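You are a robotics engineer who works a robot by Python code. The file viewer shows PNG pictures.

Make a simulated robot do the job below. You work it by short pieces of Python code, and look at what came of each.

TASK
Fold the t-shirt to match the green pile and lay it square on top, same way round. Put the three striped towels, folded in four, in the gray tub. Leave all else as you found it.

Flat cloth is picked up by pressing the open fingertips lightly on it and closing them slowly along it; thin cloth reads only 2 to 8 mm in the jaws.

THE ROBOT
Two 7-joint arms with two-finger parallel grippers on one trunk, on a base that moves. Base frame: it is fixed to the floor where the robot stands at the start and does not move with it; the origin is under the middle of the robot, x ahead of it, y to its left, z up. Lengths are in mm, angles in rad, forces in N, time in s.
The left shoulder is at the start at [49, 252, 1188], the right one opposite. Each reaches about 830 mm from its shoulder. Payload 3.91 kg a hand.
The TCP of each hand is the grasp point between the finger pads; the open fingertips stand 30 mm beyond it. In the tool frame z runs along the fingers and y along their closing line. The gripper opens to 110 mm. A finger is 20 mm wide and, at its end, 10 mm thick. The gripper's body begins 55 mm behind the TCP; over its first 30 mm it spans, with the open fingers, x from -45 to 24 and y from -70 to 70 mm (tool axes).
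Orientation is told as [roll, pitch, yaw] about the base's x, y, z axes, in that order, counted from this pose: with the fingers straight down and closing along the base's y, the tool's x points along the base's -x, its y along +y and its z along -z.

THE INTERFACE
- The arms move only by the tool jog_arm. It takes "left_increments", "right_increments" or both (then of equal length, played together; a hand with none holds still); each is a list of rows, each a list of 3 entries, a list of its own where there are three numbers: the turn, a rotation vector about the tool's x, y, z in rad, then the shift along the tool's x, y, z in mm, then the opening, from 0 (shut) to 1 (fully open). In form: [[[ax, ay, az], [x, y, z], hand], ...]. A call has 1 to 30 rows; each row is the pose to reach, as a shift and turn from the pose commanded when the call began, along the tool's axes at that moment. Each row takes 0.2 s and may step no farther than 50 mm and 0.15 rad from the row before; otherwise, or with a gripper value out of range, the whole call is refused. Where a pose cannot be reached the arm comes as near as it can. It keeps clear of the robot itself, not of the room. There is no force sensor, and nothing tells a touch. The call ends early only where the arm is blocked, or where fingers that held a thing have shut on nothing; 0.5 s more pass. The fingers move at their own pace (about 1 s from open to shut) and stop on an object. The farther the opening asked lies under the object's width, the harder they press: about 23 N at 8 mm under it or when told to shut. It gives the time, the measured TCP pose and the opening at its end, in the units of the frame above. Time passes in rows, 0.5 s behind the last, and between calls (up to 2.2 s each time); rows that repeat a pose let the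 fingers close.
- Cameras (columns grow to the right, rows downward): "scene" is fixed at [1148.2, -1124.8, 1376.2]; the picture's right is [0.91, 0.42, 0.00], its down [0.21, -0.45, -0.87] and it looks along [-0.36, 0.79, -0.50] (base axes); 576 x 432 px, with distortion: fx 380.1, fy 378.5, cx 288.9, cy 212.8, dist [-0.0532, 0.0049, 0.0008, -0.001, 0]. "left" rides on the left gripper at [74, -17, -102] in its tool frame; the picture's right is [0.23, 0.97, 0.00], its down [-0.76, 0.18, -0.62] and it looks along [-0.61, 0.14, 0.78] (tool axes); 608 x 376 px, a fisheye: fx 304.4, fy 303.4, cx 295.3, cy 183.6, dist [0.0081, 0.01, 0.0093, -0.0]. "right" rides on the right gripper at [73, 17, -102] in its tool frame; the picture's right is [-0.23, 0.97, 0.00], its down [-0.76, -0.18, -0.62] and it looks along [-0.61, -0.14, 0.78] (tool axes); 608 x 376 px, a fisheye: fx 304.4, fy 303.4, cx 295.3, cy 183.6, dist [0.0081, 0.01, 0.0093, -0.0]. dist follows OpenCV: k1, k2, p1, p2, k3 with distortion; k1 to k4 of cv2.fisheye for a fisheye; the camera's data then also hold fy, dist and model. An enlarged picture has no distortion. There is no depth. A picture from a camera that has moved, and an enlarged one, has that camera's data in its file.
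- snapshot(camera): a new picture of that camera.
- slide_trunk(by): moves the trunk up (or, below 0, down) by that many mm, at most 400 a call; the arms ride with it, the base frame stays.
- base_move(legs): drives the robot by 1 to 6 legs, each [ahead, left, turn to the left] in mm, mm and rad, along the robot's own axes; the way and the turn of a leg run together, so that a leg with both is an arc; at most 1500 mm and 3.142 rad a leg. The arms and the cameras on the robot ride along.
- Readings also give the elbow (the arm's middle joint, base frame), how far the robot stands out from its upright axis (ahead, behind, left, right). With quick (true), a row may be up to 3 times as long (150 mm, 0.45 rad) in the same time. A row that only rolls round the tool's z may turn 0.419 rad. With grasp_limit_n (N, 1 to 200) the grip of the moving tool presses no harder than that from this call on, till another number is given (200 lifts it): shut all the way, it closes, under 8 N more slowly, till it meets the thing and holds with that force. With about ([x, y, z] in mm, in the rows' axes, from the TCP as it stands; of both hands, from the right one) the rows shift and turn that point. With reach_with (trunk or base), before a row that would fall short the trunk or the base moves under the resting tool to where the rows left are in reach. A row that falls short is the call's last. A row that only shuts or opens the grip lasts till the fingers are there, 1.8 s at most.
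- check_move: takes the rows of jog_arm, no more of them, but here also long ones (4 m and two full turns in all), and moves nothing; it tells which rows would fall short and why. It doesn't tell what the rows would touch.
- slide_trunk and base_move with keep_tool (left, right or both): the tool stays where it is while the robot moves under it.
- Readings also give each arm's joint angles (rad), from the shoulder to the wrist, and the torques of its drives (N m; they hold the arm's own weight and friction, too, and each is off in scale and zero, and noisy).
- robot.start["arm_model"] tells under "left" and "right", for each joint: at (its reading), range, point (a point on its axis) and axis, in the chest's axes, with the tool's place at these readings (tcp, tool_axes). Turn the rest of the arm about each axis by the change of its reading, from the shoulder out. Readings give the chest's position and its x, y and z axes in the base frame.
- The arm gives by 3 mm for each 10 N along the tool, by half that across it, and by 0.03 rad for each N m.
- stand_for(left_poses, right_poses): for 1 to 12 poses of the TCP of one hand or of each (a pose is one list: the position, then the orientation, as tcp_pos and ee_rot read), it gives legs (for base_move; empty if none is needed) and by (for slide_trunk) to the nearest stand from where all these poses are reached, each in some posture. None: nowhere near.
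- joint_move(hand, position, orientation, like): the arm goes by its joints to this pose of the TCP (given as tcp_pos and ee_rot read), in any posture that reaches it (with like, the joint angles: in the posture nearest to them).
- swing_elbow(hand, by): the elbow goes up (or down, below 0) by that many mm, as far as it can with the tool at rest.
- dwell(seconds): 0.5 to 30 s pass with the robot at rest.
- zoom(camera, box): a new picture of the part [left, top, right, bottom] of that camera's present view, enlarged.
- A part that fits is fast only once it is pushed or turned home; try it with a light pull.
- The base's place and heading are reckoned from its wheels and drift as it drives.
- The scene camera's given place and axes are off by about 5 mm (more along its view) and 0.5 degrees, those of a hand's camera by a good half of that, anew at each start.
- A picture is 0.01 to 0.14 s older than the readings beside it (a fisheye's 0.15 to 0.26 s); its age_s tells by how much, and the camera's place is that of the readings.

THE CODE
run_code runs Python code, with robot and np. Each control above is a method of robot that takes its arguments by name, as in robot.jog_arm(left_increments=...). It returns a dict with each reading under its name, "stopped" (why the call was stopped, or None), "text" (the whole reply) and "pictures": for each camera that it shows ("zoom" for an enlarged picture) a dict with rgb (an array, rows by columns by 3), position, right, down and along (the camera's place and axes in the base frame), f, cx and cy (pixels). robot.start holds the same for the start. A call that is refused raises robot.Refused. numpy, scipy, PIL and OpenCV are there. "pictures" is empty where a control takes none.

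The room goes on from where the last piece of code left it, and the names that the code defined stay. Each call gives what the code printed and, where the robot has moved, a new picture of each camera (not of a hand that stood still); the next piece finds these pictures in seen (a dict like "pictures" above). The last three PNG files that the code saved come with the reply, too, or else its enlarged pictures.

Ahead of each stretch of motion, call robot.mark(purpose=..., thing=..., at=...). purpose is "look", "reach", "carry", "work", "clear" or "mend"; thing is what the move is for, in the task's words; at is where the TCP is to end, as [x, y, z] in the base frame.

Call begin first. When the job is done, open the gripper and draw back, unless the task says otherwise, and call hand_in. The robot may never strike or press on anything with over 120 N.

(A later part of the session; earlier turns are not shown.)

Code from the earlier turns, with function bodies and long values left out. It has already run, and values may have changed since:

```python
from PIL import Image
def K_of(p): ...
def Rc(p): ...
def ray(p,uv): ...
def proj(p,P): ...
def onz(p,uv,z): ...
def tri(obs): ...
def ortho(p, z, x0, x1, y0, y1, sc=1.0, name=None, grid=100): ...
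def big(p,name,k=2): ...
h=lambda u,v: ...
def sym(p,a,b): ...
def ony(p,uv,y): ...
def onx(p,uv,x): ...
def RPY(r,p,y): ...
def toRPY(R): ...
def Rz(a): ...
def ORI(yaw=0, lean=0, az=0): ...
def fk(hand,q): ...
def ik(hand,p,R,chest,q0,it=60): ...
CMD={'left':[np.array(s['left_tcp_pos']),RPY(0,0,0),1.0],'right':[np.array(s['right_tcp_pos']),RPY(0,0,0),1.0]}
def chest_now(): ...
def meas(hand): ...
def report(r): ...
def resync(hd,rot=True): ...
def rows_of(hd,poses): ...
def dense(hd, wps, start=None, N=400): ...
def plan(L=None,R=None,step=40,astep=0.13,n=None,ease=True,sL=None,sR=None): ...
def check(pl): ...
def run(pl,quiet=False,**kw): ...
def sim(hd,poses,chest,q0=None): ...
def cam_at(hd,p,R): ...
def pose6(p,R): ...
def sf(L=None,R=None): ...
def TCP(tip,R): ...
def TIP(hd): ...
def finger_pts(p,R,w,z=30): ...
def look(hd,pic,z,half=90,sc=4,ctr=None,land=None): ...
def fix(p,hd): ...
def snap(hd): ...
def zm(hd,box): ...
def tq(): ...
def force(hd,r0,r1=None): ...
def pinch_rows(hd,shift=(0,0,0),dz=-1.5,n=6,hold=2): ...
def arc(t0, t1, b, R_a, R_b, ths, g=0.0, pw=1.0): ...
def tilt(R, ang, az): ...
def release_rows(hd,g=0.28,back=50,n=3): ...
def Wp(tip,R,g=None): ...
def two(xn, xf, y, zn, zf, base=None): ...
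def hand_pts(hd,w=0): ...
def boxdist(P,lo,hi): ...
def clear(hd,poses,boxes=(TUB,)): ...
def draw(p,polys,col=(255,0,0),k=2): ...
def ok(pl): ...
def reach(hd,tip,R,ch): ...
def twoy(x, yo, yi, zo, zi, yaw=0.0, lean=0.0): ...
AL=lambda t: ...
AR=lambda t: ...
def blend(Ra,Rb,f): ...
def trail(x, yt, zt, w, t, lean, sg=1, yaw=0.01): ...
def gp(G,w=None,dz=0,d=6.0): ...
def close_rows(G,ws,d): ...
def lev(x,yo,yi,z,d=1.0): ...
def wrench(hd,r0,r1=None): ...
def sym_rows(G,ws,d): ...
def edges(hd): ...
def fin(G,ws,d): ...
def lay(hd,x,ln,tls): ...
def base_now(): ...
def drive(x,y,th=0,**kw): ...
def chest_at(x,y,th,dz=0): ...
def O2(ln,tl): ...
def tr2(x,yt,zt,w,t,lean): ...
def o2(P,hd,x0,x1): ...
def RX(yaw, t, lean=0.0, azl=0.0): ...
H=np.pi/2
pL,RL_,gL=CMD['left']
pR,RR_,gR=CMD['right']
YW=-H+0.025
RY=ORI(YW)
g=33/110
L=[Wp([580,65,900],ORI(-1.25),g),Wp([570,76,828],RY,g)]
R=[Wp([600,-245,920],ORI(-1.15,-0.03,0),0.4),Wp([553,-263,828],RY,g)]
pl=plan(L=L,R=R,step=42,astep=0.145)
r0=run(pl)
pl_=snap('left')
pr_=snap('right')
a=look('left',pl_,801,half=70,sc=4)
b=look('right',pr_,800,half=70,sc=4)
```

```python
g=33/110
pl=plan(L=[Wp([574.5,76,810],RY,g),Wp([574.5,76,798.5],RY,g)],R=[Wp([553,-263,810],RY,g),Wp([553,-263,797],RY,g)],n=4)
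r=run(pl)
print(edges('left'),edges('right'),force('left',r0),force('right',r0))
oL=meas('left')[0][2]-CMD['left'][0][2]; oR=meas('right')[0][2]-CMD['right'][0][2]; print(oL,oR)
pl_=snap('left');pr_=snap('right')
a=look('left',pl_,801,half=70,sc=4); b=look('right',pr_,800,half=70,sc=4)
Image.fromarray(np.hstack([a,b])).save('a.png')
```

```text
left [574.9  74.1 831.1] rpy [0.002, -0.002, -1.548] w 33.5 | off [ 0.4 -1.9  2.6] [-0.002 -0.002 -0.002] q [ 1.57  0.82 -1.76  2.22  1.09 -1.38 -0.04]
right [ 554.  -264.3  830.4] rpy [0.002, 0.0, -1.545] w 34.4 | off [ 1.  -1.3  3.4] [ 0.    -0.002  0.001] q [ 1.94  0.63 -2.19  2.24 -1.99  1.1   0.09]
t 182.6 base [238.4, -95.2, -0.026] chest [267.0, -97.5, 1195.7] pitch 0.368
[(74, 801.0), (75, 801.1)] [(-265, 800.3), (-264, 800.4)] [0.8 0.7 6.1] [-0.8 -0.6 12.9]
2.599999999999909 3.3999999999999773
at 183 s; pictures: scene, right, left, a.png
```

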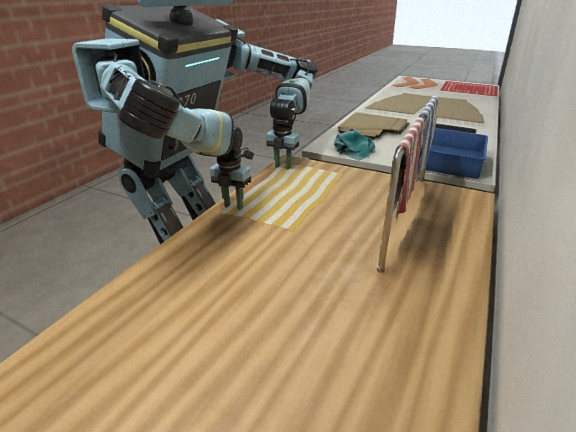

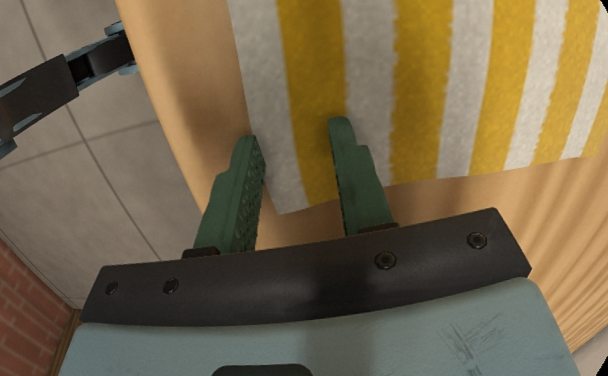

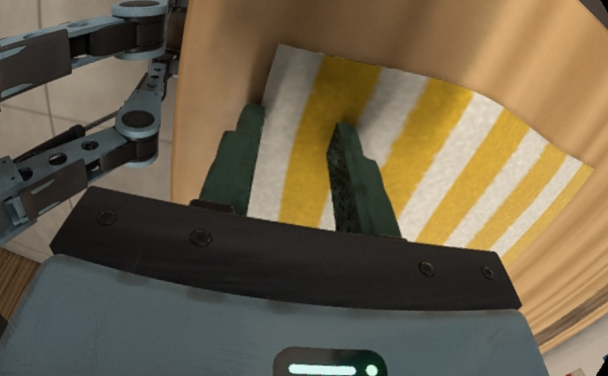

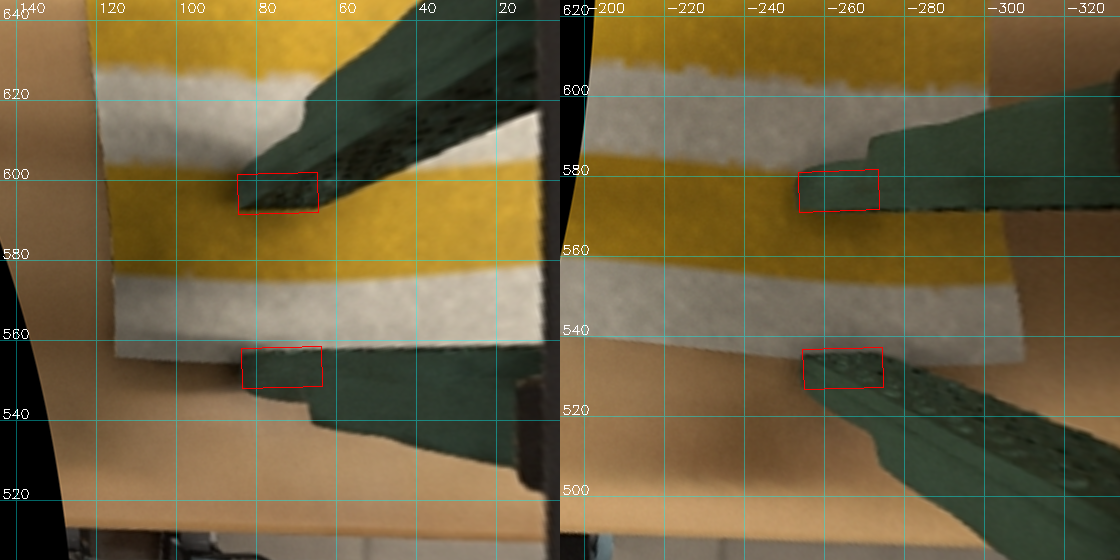

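```python
robot.mark(purpose='work',thing='yellow striped towel',at=[758,78,840])
pl={'left':pinch_rows('left',shift=(13,0,0),dz=-0.6,n=6,hold=2),'right':pinch_rows('right',shift=(13,0,0),dz=0.3,n=6,hold=2)}
r=run(pl)
wl,wr=r['left_gripper_width'],r['right_gripper_width']
pl_=snap('left');pr_=snap('right')
big(pl_,'a.png',2);big(pr_,'b.png',2)
```

```text
left [586.8  73.5 831.5] rpy [-0.002, -0.005, -1.555] w 7.8 | off [-0.7 -2.5  3.6] [-0.005  0.002 -0.009] q [ 1.58  0.81 -1.74  2.18  1.11 -1.37 -0.09]
right [ 566.1 -263.8  830. ] rpy [-0.002, -0.007, -1.541] w 5.9 | off [ 0.1 -0.8  2.7] [-0.007  0.002  0.005] q [ 1.94  0.62 -2.18  2.2  -1.96  1.1   0.05]
t 184.5 base [238.5, -95.2, -0.026] chest [266.9, -97.6, 1195.5] pitch 0.369
at 185 s; pictures: scene, right, left, a.png, b.png
```

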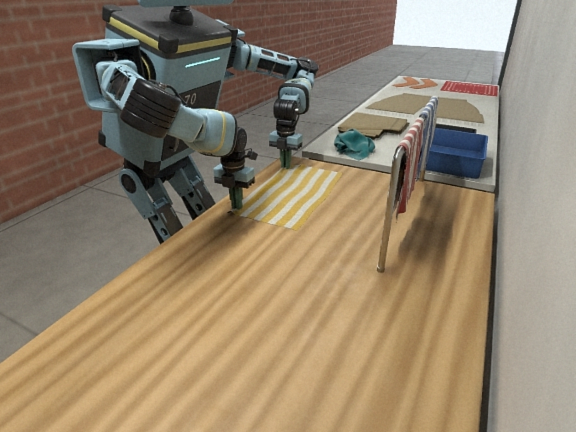

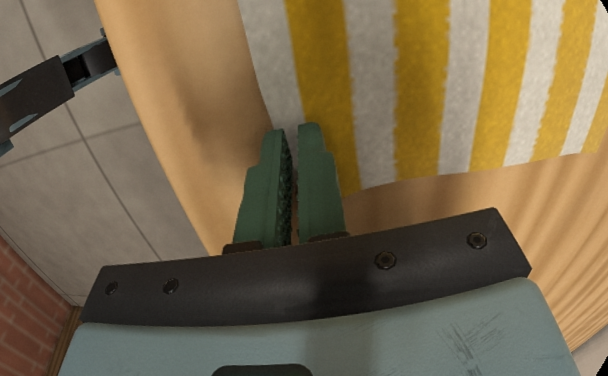

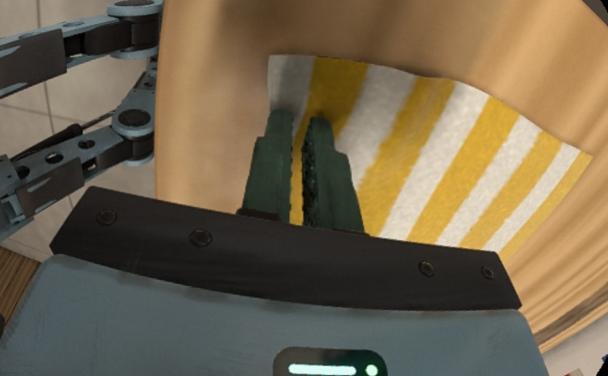

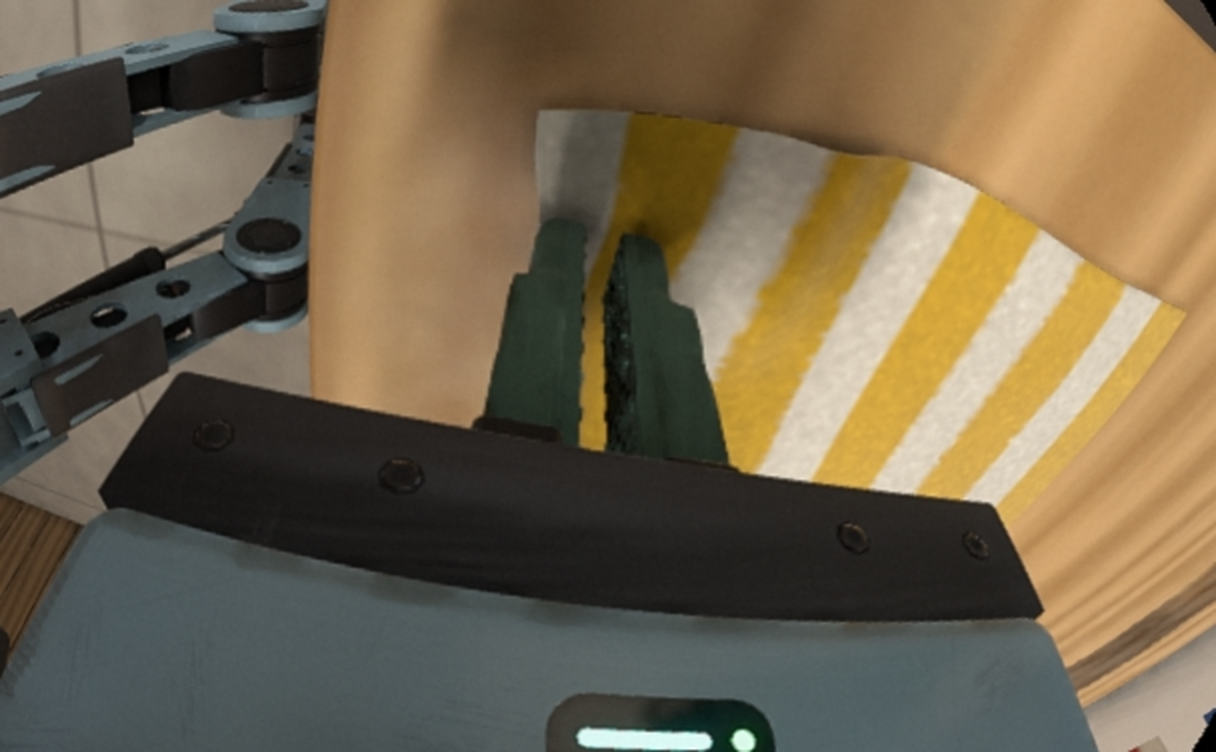

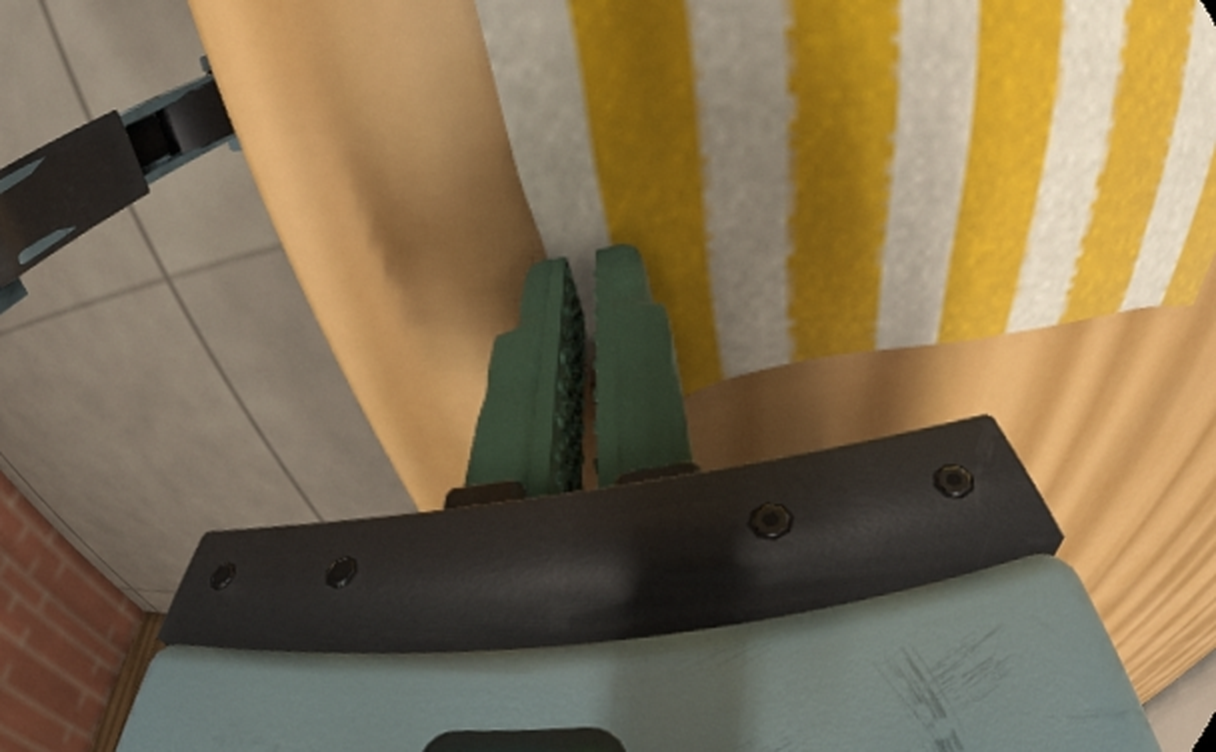

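```python
pl_=snap('left');pr_=snap('right')
rr=robot.snapshot(camera='left'); print({k:rr[k] for k in rr if 'width' in k})
a=look('left',pl_,801,half=70,sc=4); b=look('right',pr_,800,half=70,sc=4)
Image.fromarray(np.hstack([a,b])).save('a.png')
zs=robot.zoom(camera='scene',box=[205,140,365,260])['pictures']['zoom']; Image.fromarray(zs['rgb']).save('b.png')
z=zm('left',[240,40,460,200]); Image.fromarray(z['rgb']).save('c.png')
```

```text
{}
at 185 s; pictures: a.png, b.png, c.png
```

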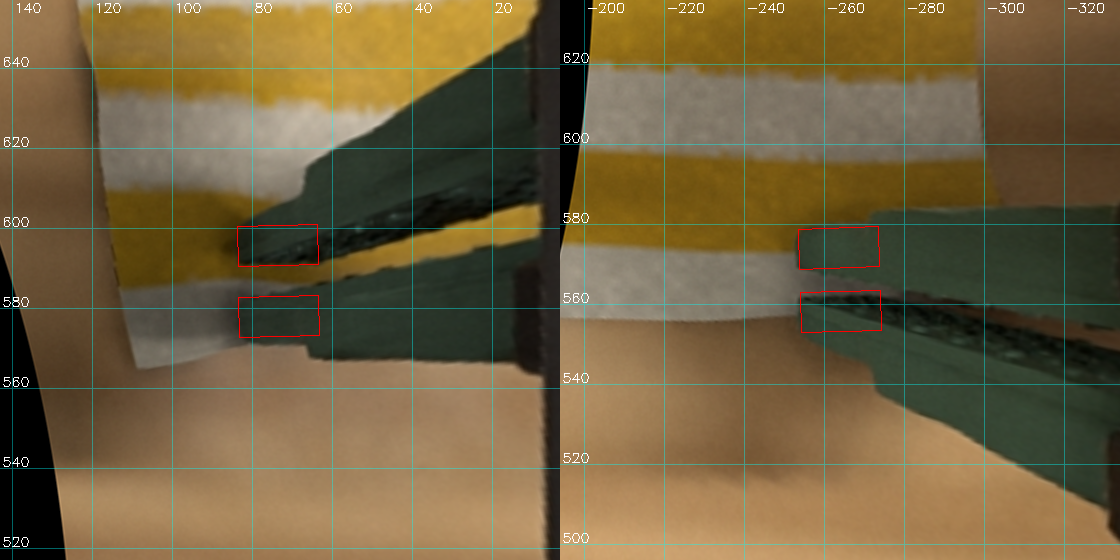

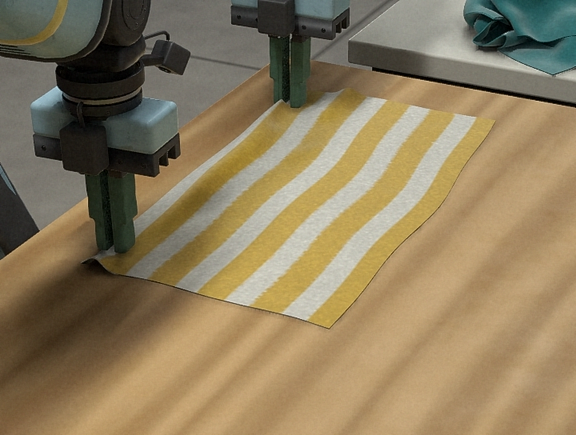

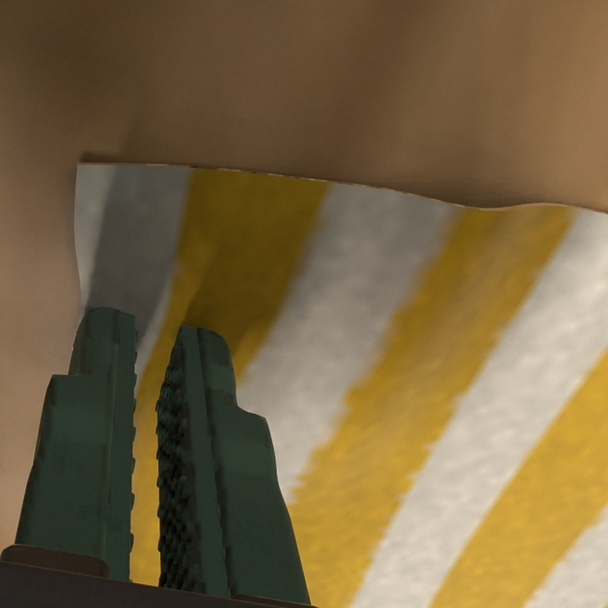

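```python
pl={hd:[(CMD[hd][0]+np.array([0.5*k,0,8*k]),CMD[hd][1],0) for k in (1,2,3)] for hd in('left','right')}
r=run(pl)
pl_=snap('left');pr_=snap('right')
a=look('left',pl_,801,half=70,sc=4); b=look('right',pr_,800,half=70,sc=4)
Image.fromarray(np.hstack([a,b])).save('a.png')
zs=robot.zoom(camera='scene',box=[205,140,365,260])['pictures']['zoom']; Image.fromarray(zs['rgb']).save('b.png')
```

```text
left [590.1  74.6 851.8] rpy [0.0, -0.003, -1.552] w 2.2 | off [ 1.1 -1.4 -0.1] [-0.003 -0.    -0.006] q [ 1.61  0.82 -1.72  2.22  1.16 -1.4  -0.09]
right [ 568.9 -264.1  851.2] rpy [0.0, -0.009, -1.543] w 0.0 | off [ 1.4 -1.1 -0.1] [-0.009 -0.     0.003] q [ 1.99  0.64 -2.15  2.23 -1.9   1.12  0.04]
t 185.6 base [238.5, -95.2, -0.026] chest [268.1, -97.3, 1195.5] pitch 0.37
at 186 s; pictures: scene, right, left, a.png, b.png
```

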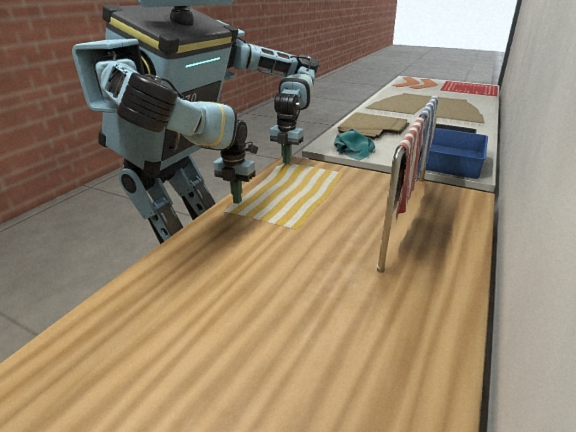

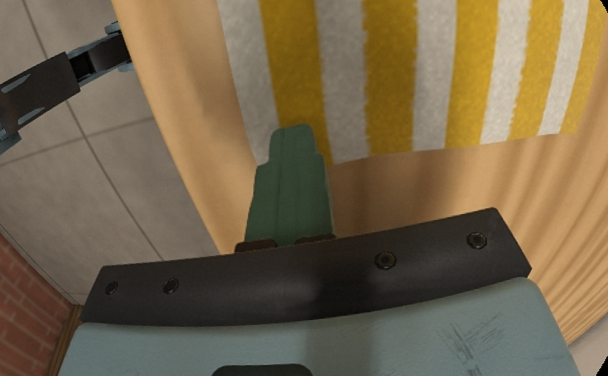

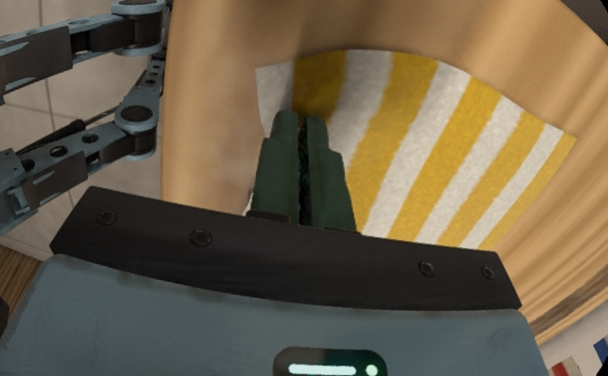

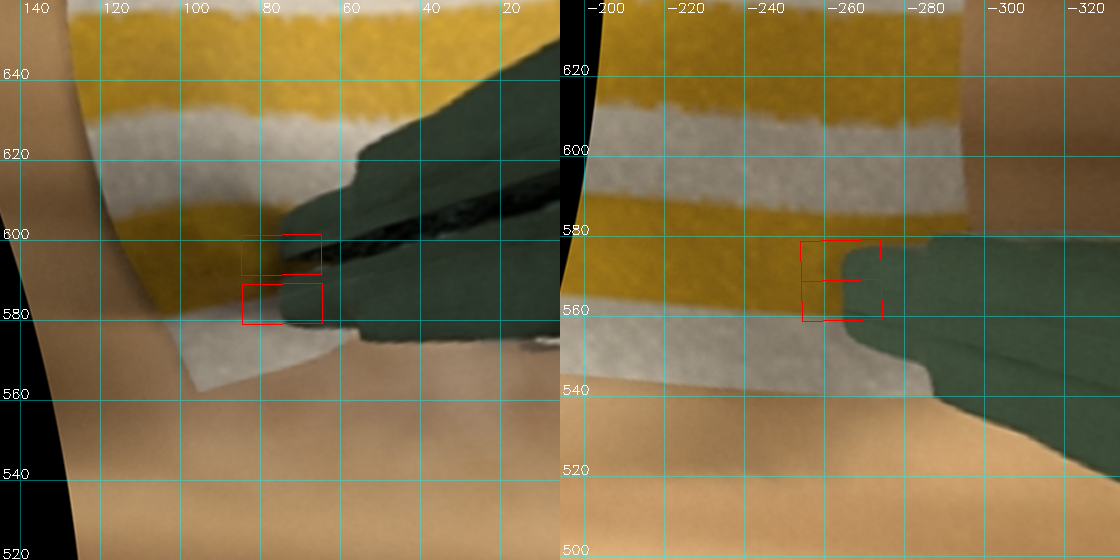

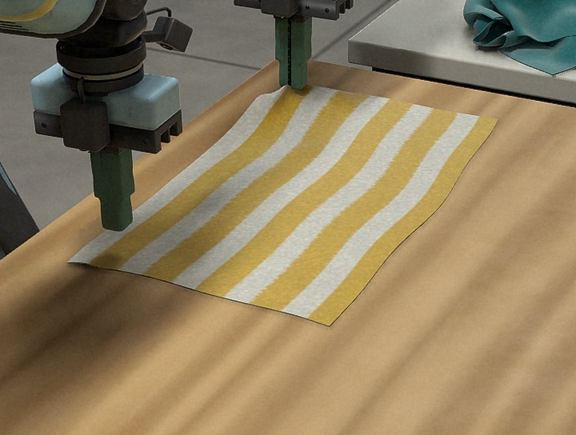

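```python
robot.mark(purpose='mend',thing='yellow striped towel',at=[569,-260,830])
g=44/110
pl={'right':[Wp([569,-260,821],RY,0.2),Wp([569,-260,819],RY,g),Wp([569,-260,812],RY,g),Wp([569,-260,803],RY,g),Wp([569,-260,797.3],RY,g),Wp([569,-260,797.3],RY,g)]}
CMDsave=CMD['right']
p,Rr,_=pl['right'][-1]
for i in range(1,9): pl['right'].append((p,Rr,g*(1-i/8)))
pl['right']+= [pl['right'][-1]]*2
pl['right']+=[(p+[0,0,8*k],Rr,0) for k in(1,2,3)]
r=run(pl)
pr_=snap('right')
big(pr_,'a.png',2)
zs=robot.zoom(camera='scene',box=[205,140,365,260])['pictures']['zoom']; Image.fromarray(zs['rgb']).save('b.png')
```

```text
left [589.8  74.7 852. ] rpy [-0.002, -0.003, -1.552] w 2.2 | off [ 0.8 -1.3  0.1] [-0.003  0.002 -0.006] q [ 1.61  0.82 -1.72  2.22  1.16 -1.4  -0.08]
right [ 569.7 -261.2  851.5] rpy [0.0, -0.002, -1.543] w 2.5 | off [ 0.7 -1.2  0.2] [-0.002 -0.     0.003] q [ 1.99  0.64 -2.15  2.23 -1.9   1.12  0.04]
t 194.8 base [238.5, -95.2, -0.026] chest [268.0, -97.3, 1195.3] pitch 0.37
at 195 s; pictures: scene, a.png, b.png
```

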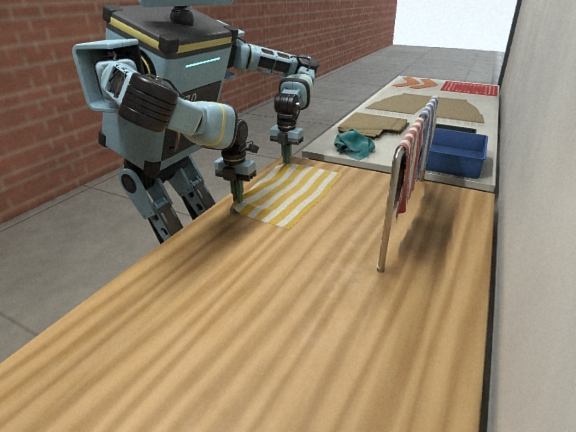

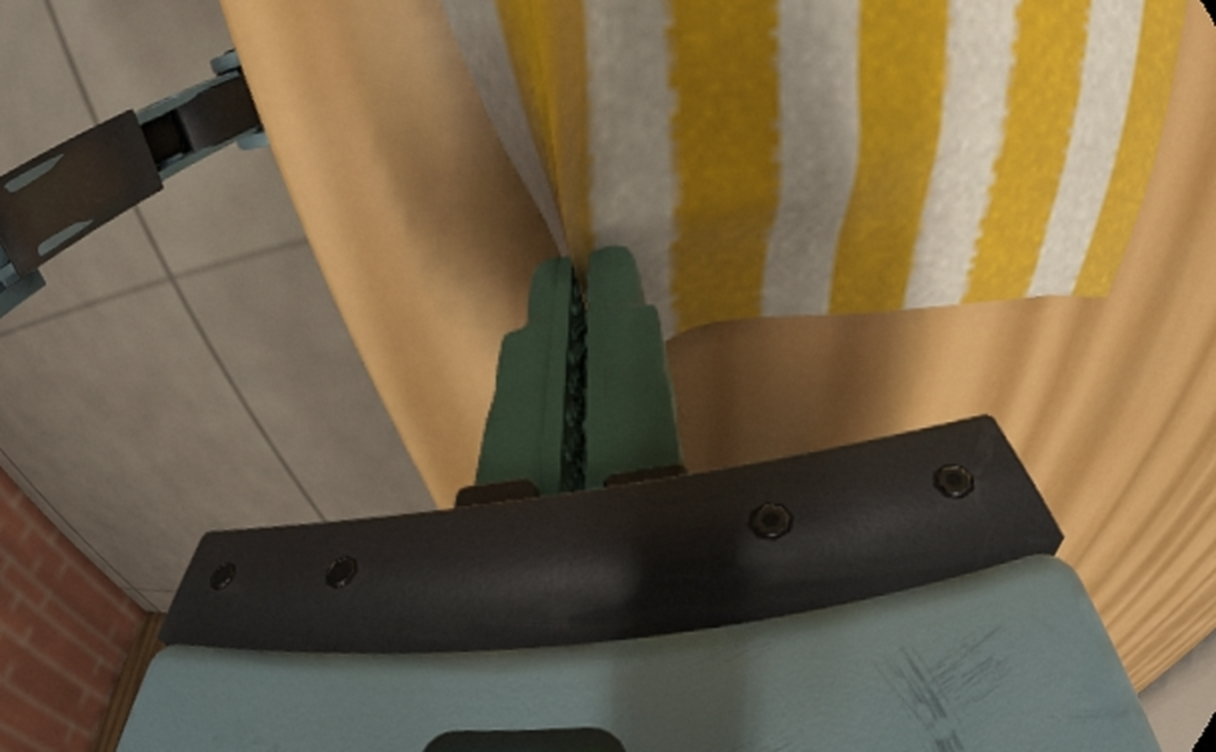

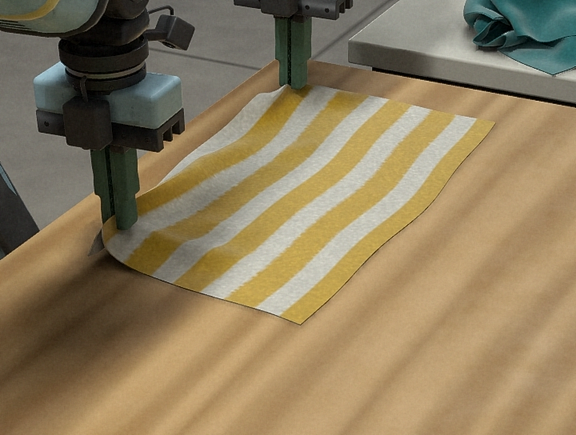

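```python
pl_=snap('left');pr_=snap('right')
a=ortho(pl_,801,520,840,-20,160,2.5,grid=20); b=ortho(pr_,800,520,840,-360,-180,2.5,grid=20)
Image.fromarray(np.hstack([a,b])).save('a.png')
ortho(zs,804,500,850,-370,170,2,'b.png',grid=50);
```

```text
at 195 s; pictures: a.png, b.png
```

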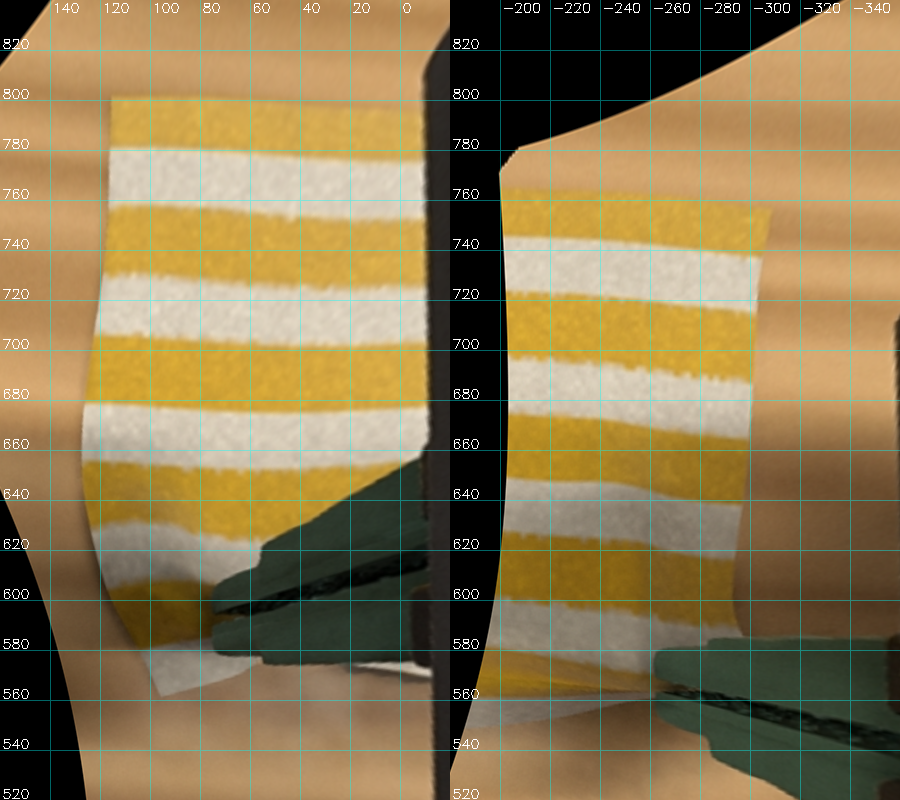

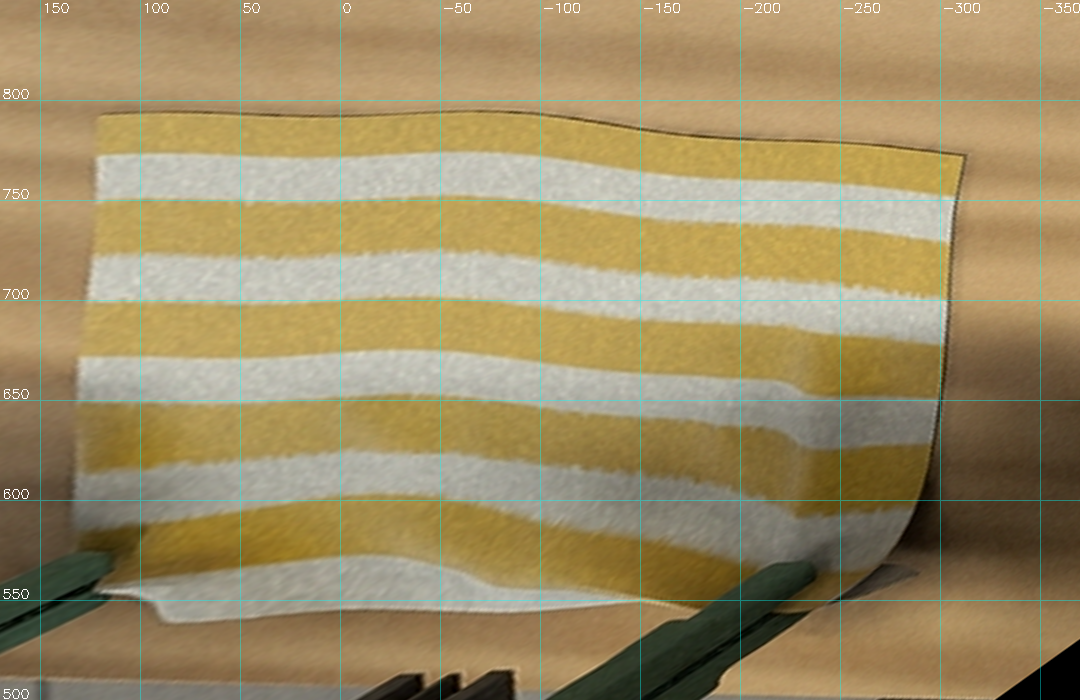

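```python
RE=tilt(RY,-0.2,0)
ths=np.linspace(0.55,np.pi*0.93,7)
L=arc([586,76,803],[769,77,807],72,RY,RE,ths); R=arc([566,-260,802],[712,-266,806],60,RY,RE,ths)
pl=plan(L=L,R=R,n=11); ok(pl)
robot.mark(purpose='work',thing='yellow striped towel',at=[float(v) for v in L[-1][0]])
r=run(pl)
pl_=snap('left');pr_=snap('right')
a=look('left',pl_,803,half=70,sc=4); b=look('right',pr_,802,half=70,sc=4)
Image.fromarray(np.hstack([a,b])).save('a.png')
zs=robot.zoom(camera='scene',box=[205,140,365,260])['pictures']['zoom']; Image.fromarray(zs['rgb']).save('b.png')
```

```text
every row is in reach
left [772.5  74.4 852.1] rpy [-0.183, 0.0, -1.553] w 2.2 | off [ 0.2 -2.6 -0. ] [-0.005 -0.003 -0.007] q [ 1.68  0.51 -1.6   1.33  1.52 -1.48 -0.71]
right [ 717.  -266.9  849.1] rpy [-0.18, 0.0, -1.543] w 2.5 | off [ 1.2 -1.   0.6] [-0.004 -0.006  0.003] q [ 1.92  0.48 -2.02  1.54 -1.41  1.22 -0.63]
t 197.4 base [238.5, -95.2, -0.026] chest [267.9, -97.2, 1195.7] pitch 0.369
at 197 s; pictures: scene, right, left, a.png, b.png
```

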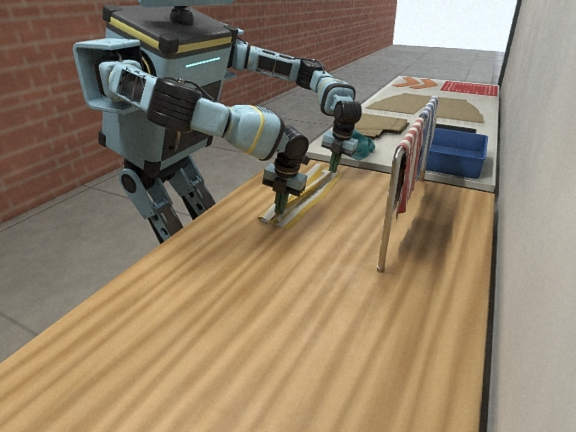

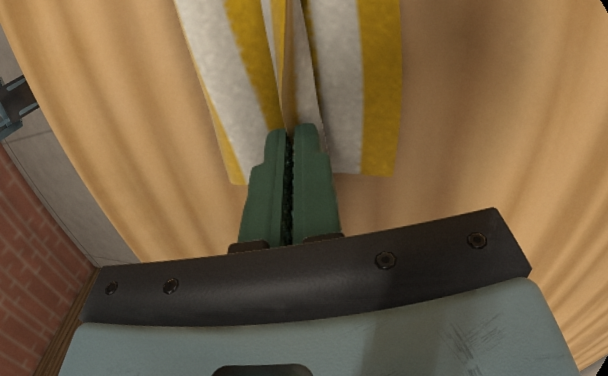

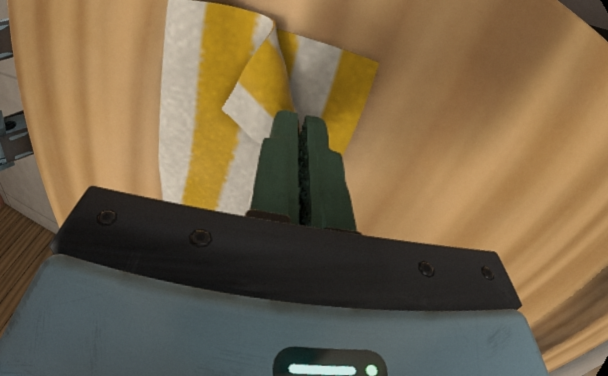

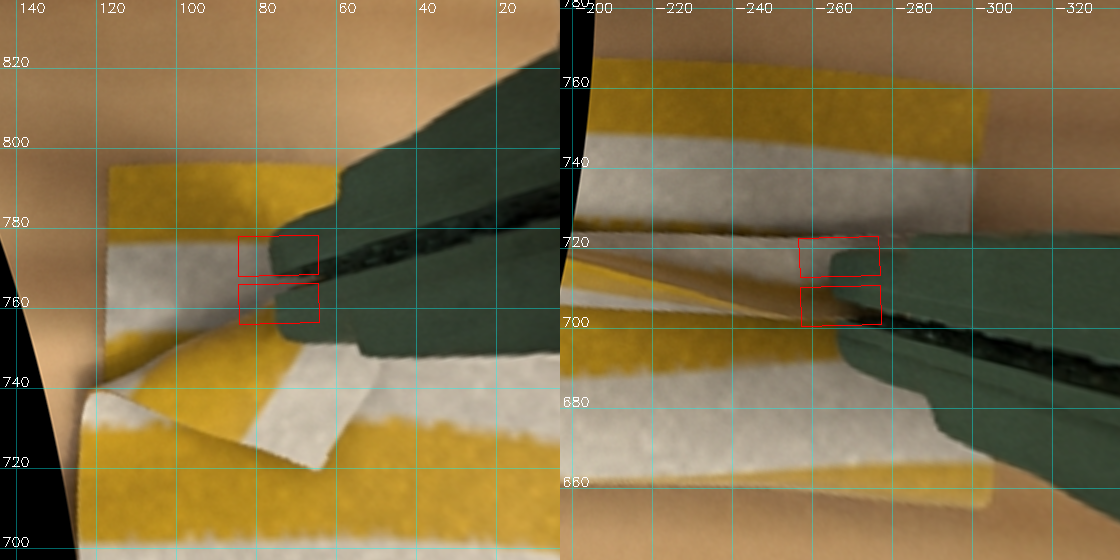

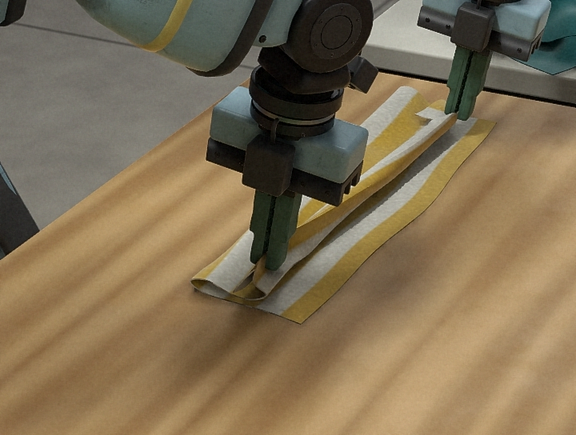

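```python
def relx(xl,y,z,w,t):   # leading (+x) finger's inner face at xl, its tip at z
    R_=tilt(RY,t,0); ax=R_[:,1]*np.sign(R_[0,1]); return (TCP(np.array([xl,y,z])-ax*w/2,R_),R_,max(w-3,0)/110 if w<4 else w/110)
pl={'left':[],'right':[]}
for w,t,z in((2,-0.13,814),(14,-0.08,813),(30,-0.03,813),(46,0,813),(60,0.02,813),(60,0.02,813)):
    pl['left'].append(relx(769,77,z,w,t)); pl['right'].append(relx(714,-266,z-1.5,w,t))
ok(pl); r=run(pl)
pl_=snap('left');pr_=snap('right')
a=look('left',pl_,803,half=70,sc=4); b=look('right',pr_,802,half=70,sc=4)
Image.fromarray(np.hstack([a,b])).save('a.png')
zs=robot.zoom(camera='scene',box=[225,150,365,255])['pictures']['zoom']; Image.fromarray(zs['rgb']).save('b.png')
```

```text
every row is in reach
left [738.8  74.4 842.8] rpy [0.017, -0.003, -1.548] w 60.1 | off [ 0.4 -1.9  0.4] [-0.003  0.003 -0.002] q [ 1.67  0.65 -1.66  1.66  1.31 -1.33 -0.46]
right [ 684.7 -268.5  841.7] rpy [0.019, -0.007, -1.546] w 60.1 | off [ 1.3 -1.8  0.8] [-0.007  0.001 -0.   ] q [ 1.98  0.56 -2.11  1.83 -1.7   1.06 -0.32]
t 199.1 base [238.5, -95.2, -0.026] chest [268.0, -97.3, 1195.4] pitch 0.37
at 199 s; pictures: scene, right, left, a.png, b.png
```

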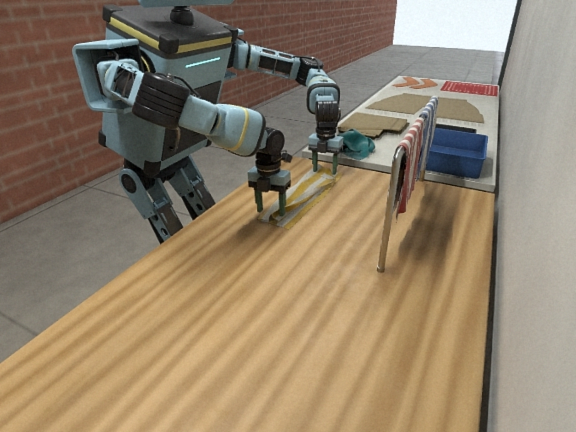

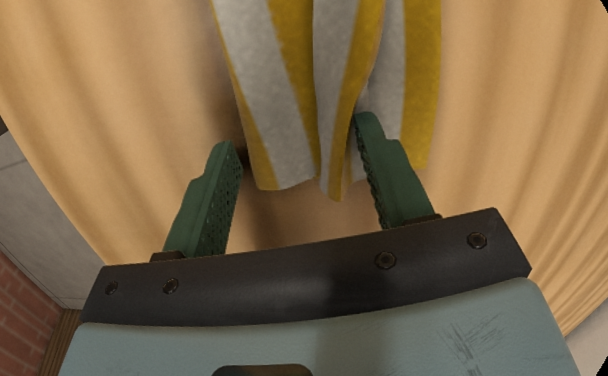

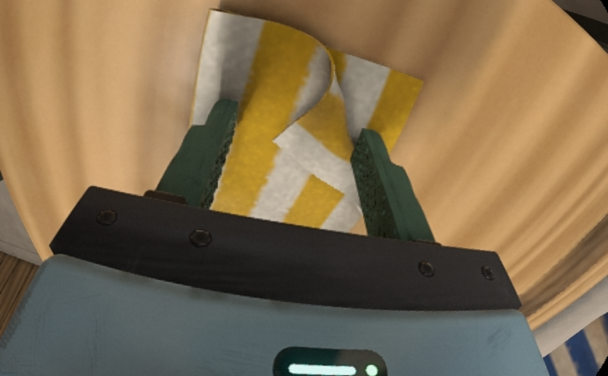

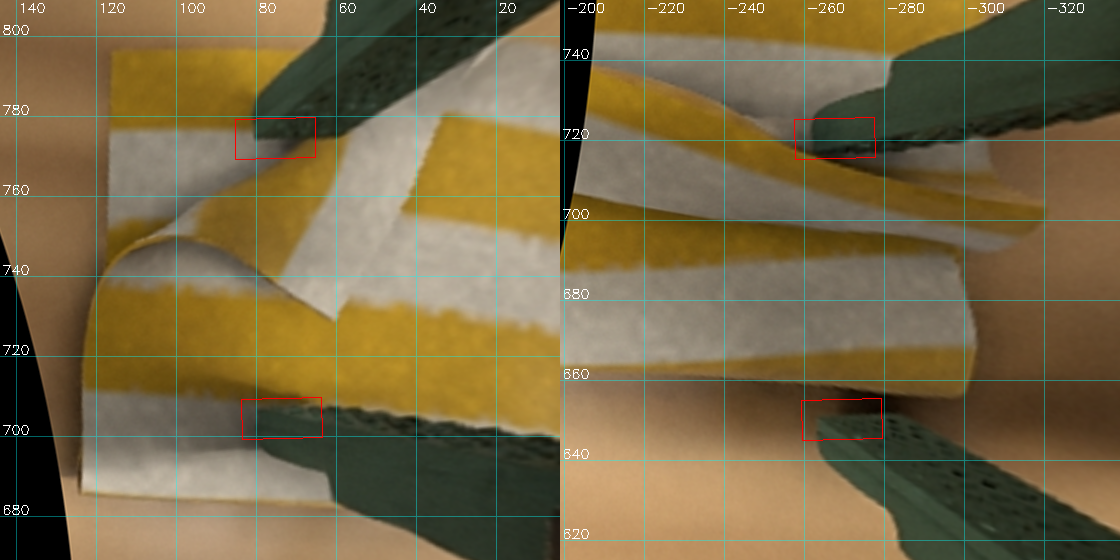

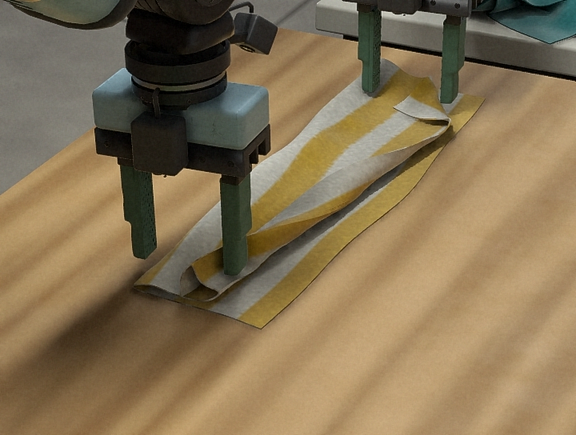

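```python
L=[relx(800,82,815,62,0.04),relx(850,96,816,62,0.06)]; R=[relx(745,-266,817,62,0.04),relx(795,-266,817,62,0.06)]
pl=plan(L=L,R=R,n=6); ok(pl); r=run(pl)
pl_=snap('left');pr_=snap('right')
a=look('left',pl_,803,half=90,sc=3,ctr=(760,60)); b=look('right',pr_,802,half=90,sc=3,ctr=(730,-260))
Image.fromarray(np.hstack([a,b])).save('a.png')
zs=robot.zoom(camera='scene',box=[225,150,365,255])['pictures']['zoom']; Image.fromarray(zs['rgb']).save('b.png')
```

```text
every row is in reach
left [818.   92.9 844.2] rpy [0.058, 0.0, -1.55] w 60.1 | off [ 0.7 -2.3  0.1] [ 0.001  0.002 -0.004] q [ 1.68  0.55 -1.62  1.33  1.35 -1.3  -0.7 ]
right [ 763.1 -268.2  845. ] rpy [0.061, -0.003, -1.545] w 60.1 | off [ 0.8 -1.4 -0.1] [-0.001 -0.001  0.001] q [ 1.95  0.47 -2.07  1.53 -1.6   1.05 -0.54]
t 200.9 base [238.5, -95.2, -0.026] chest [267.5, -97.6, 1195.8] pitch 0.368
at 201 s; pictures: scene, right, left, a.png, b.png
```

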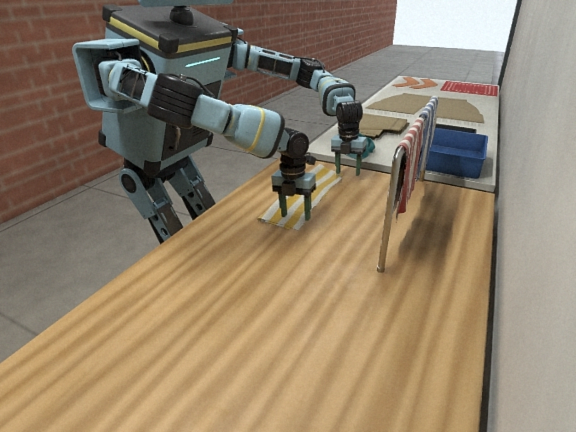

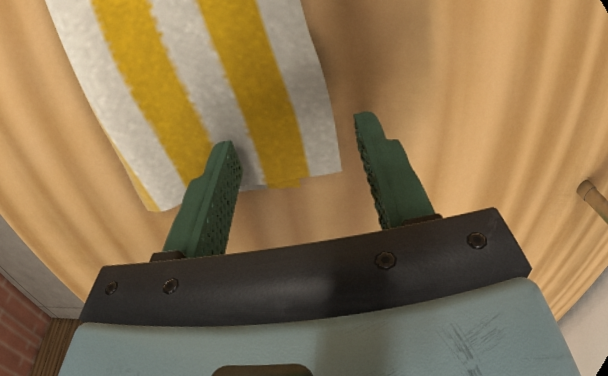

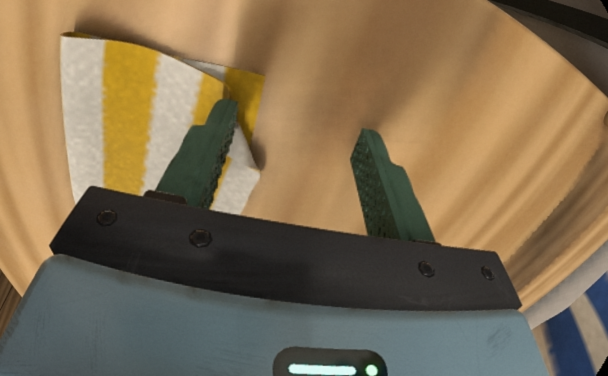

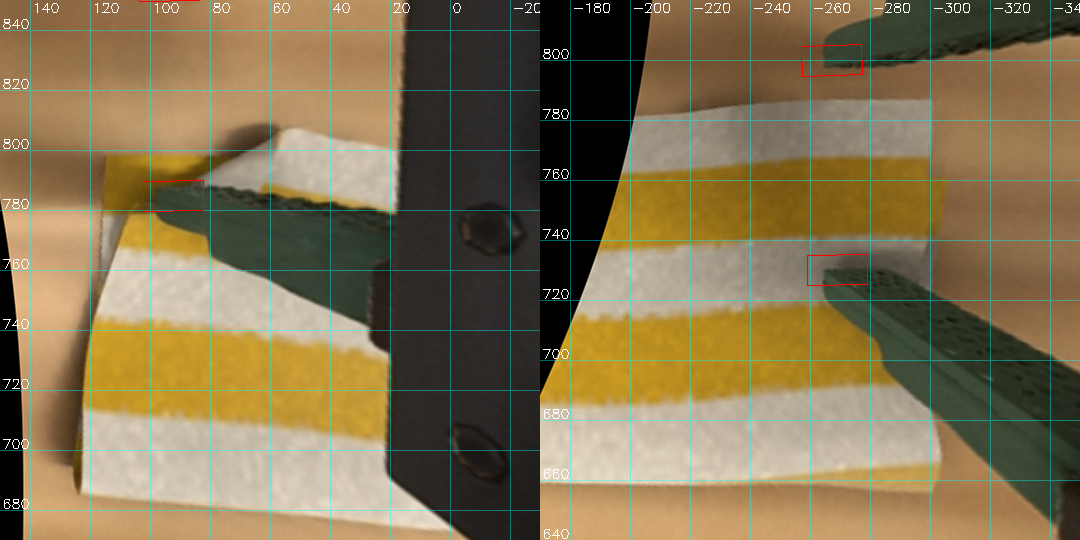

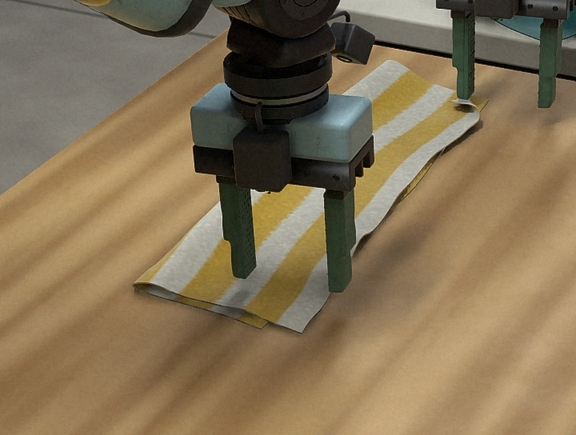

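```python
z=zm('left',[170,50,310,200]); Image.fromarray(z['rgb']).save('a.png')
z2=robot.zoom(camera='scene',box=[300,150,364,198])['pictures']['zoom']; Image.fromarray(z2['rgb']).save('b.png')
ortho(zs,806,620,850,-370,170,2,'c.png',grid=50);
```

```text
at 201 s; pictures: a.png, b.png, c.png
```

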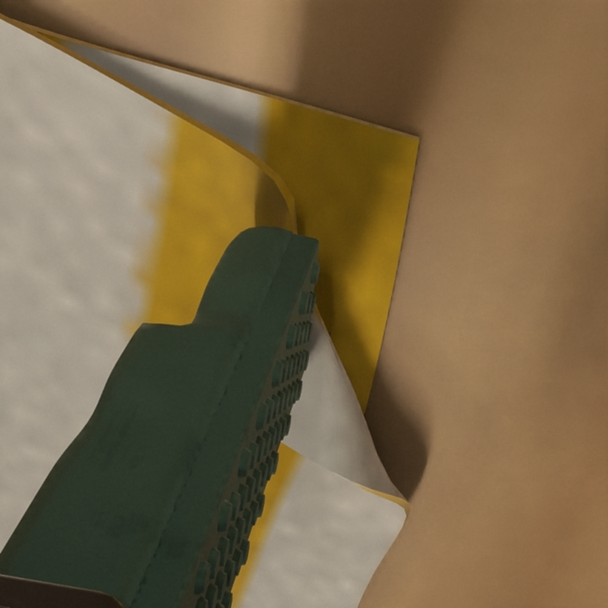

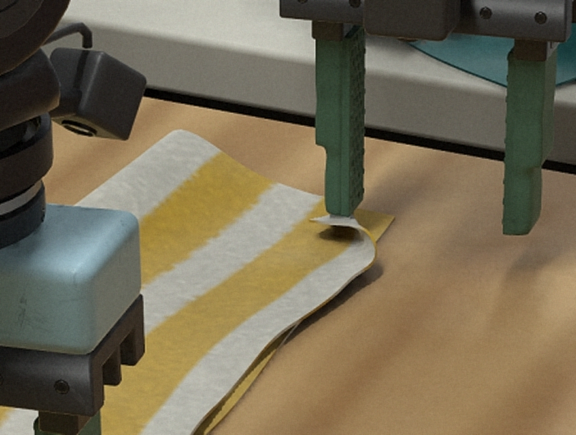

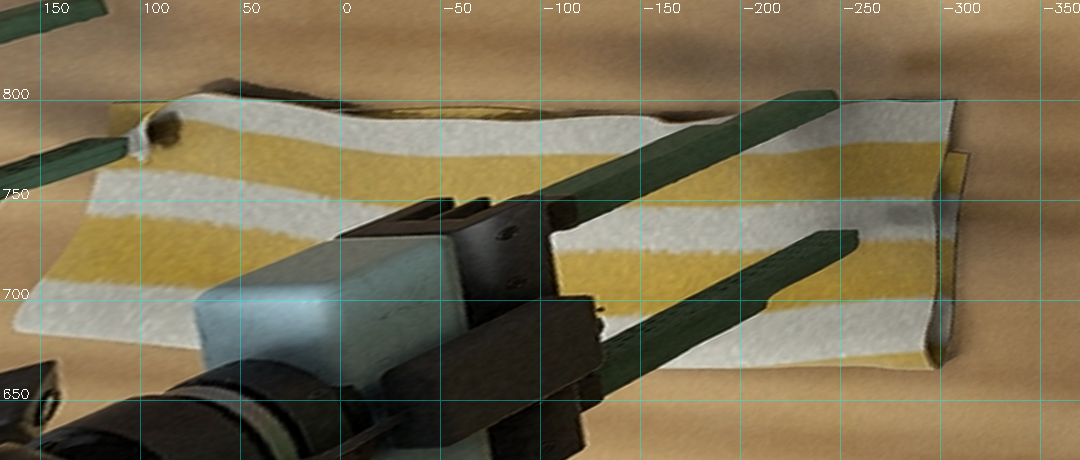

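```python
pl={'left':[relx(860,101,815,62,0.06),relx(872,108,814.5,62,0.06),relx(884,115,815,62,0.06),relx(892,120,822,62,0.06),relx(892,122,838,62,0.04),relx(885,124,855,60,0.02),relx(872,124,868,60,0.0)],
    'right':[relx(794,-262,810,62,0.16),relx(793,-260,802.5,62,0.24),relx(788,-260,801.3,62,0.24),relx(780,-260,801.3,62,0.24),relx(771,-260,801.3,62,0.24),relx(764,-260,801.3,62,0.24),relx(763,-260,801.3,62,0.24)]}
ok(pl); r=run(pl)
pl_=snap('left');pr_=snap('right')
a=look('left',pl_,803,half=90,sc=3,ctr=(760,60)); b=look('right',pr_,802,half=90,sc=3,ctr=(730,-260))
Image.fromarray(np.hstack([a,b])).save('a.png')
zs=robot.zoom(camera='scene',box=[225,150,365,255])['pictures']['zoom']; Image.fromarray(zs['rgb']).save('b.png')
```

```text
every row is in reach
left [841.8 122.1 897.7] rpy [0.002, -0.005, -1.55] w 60.1 | off [-0.2 -1.2 -0.3] [-0.005 -0.002 -0.004] q [ 1.76  0.55 -1.58  1.21  1.47 -1.42 -0.85]
right [ 731.7 -259.7  837.5] rpy [0.239, -0.007, -1.543] w 58.9 | off [ 5.9  1.1 14.4] [-0.001  0.001  0.004] q [ 1.97  0.52 -2.13  1.78 -1.94  0.97 -0.19]
t 202.8 base [238.5, -95.2, -0.026] chest [266.4, -96.9, 1196.0] pitch 0.367
at 203 s; pictures: scene, right, left, a.png, b.png
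```

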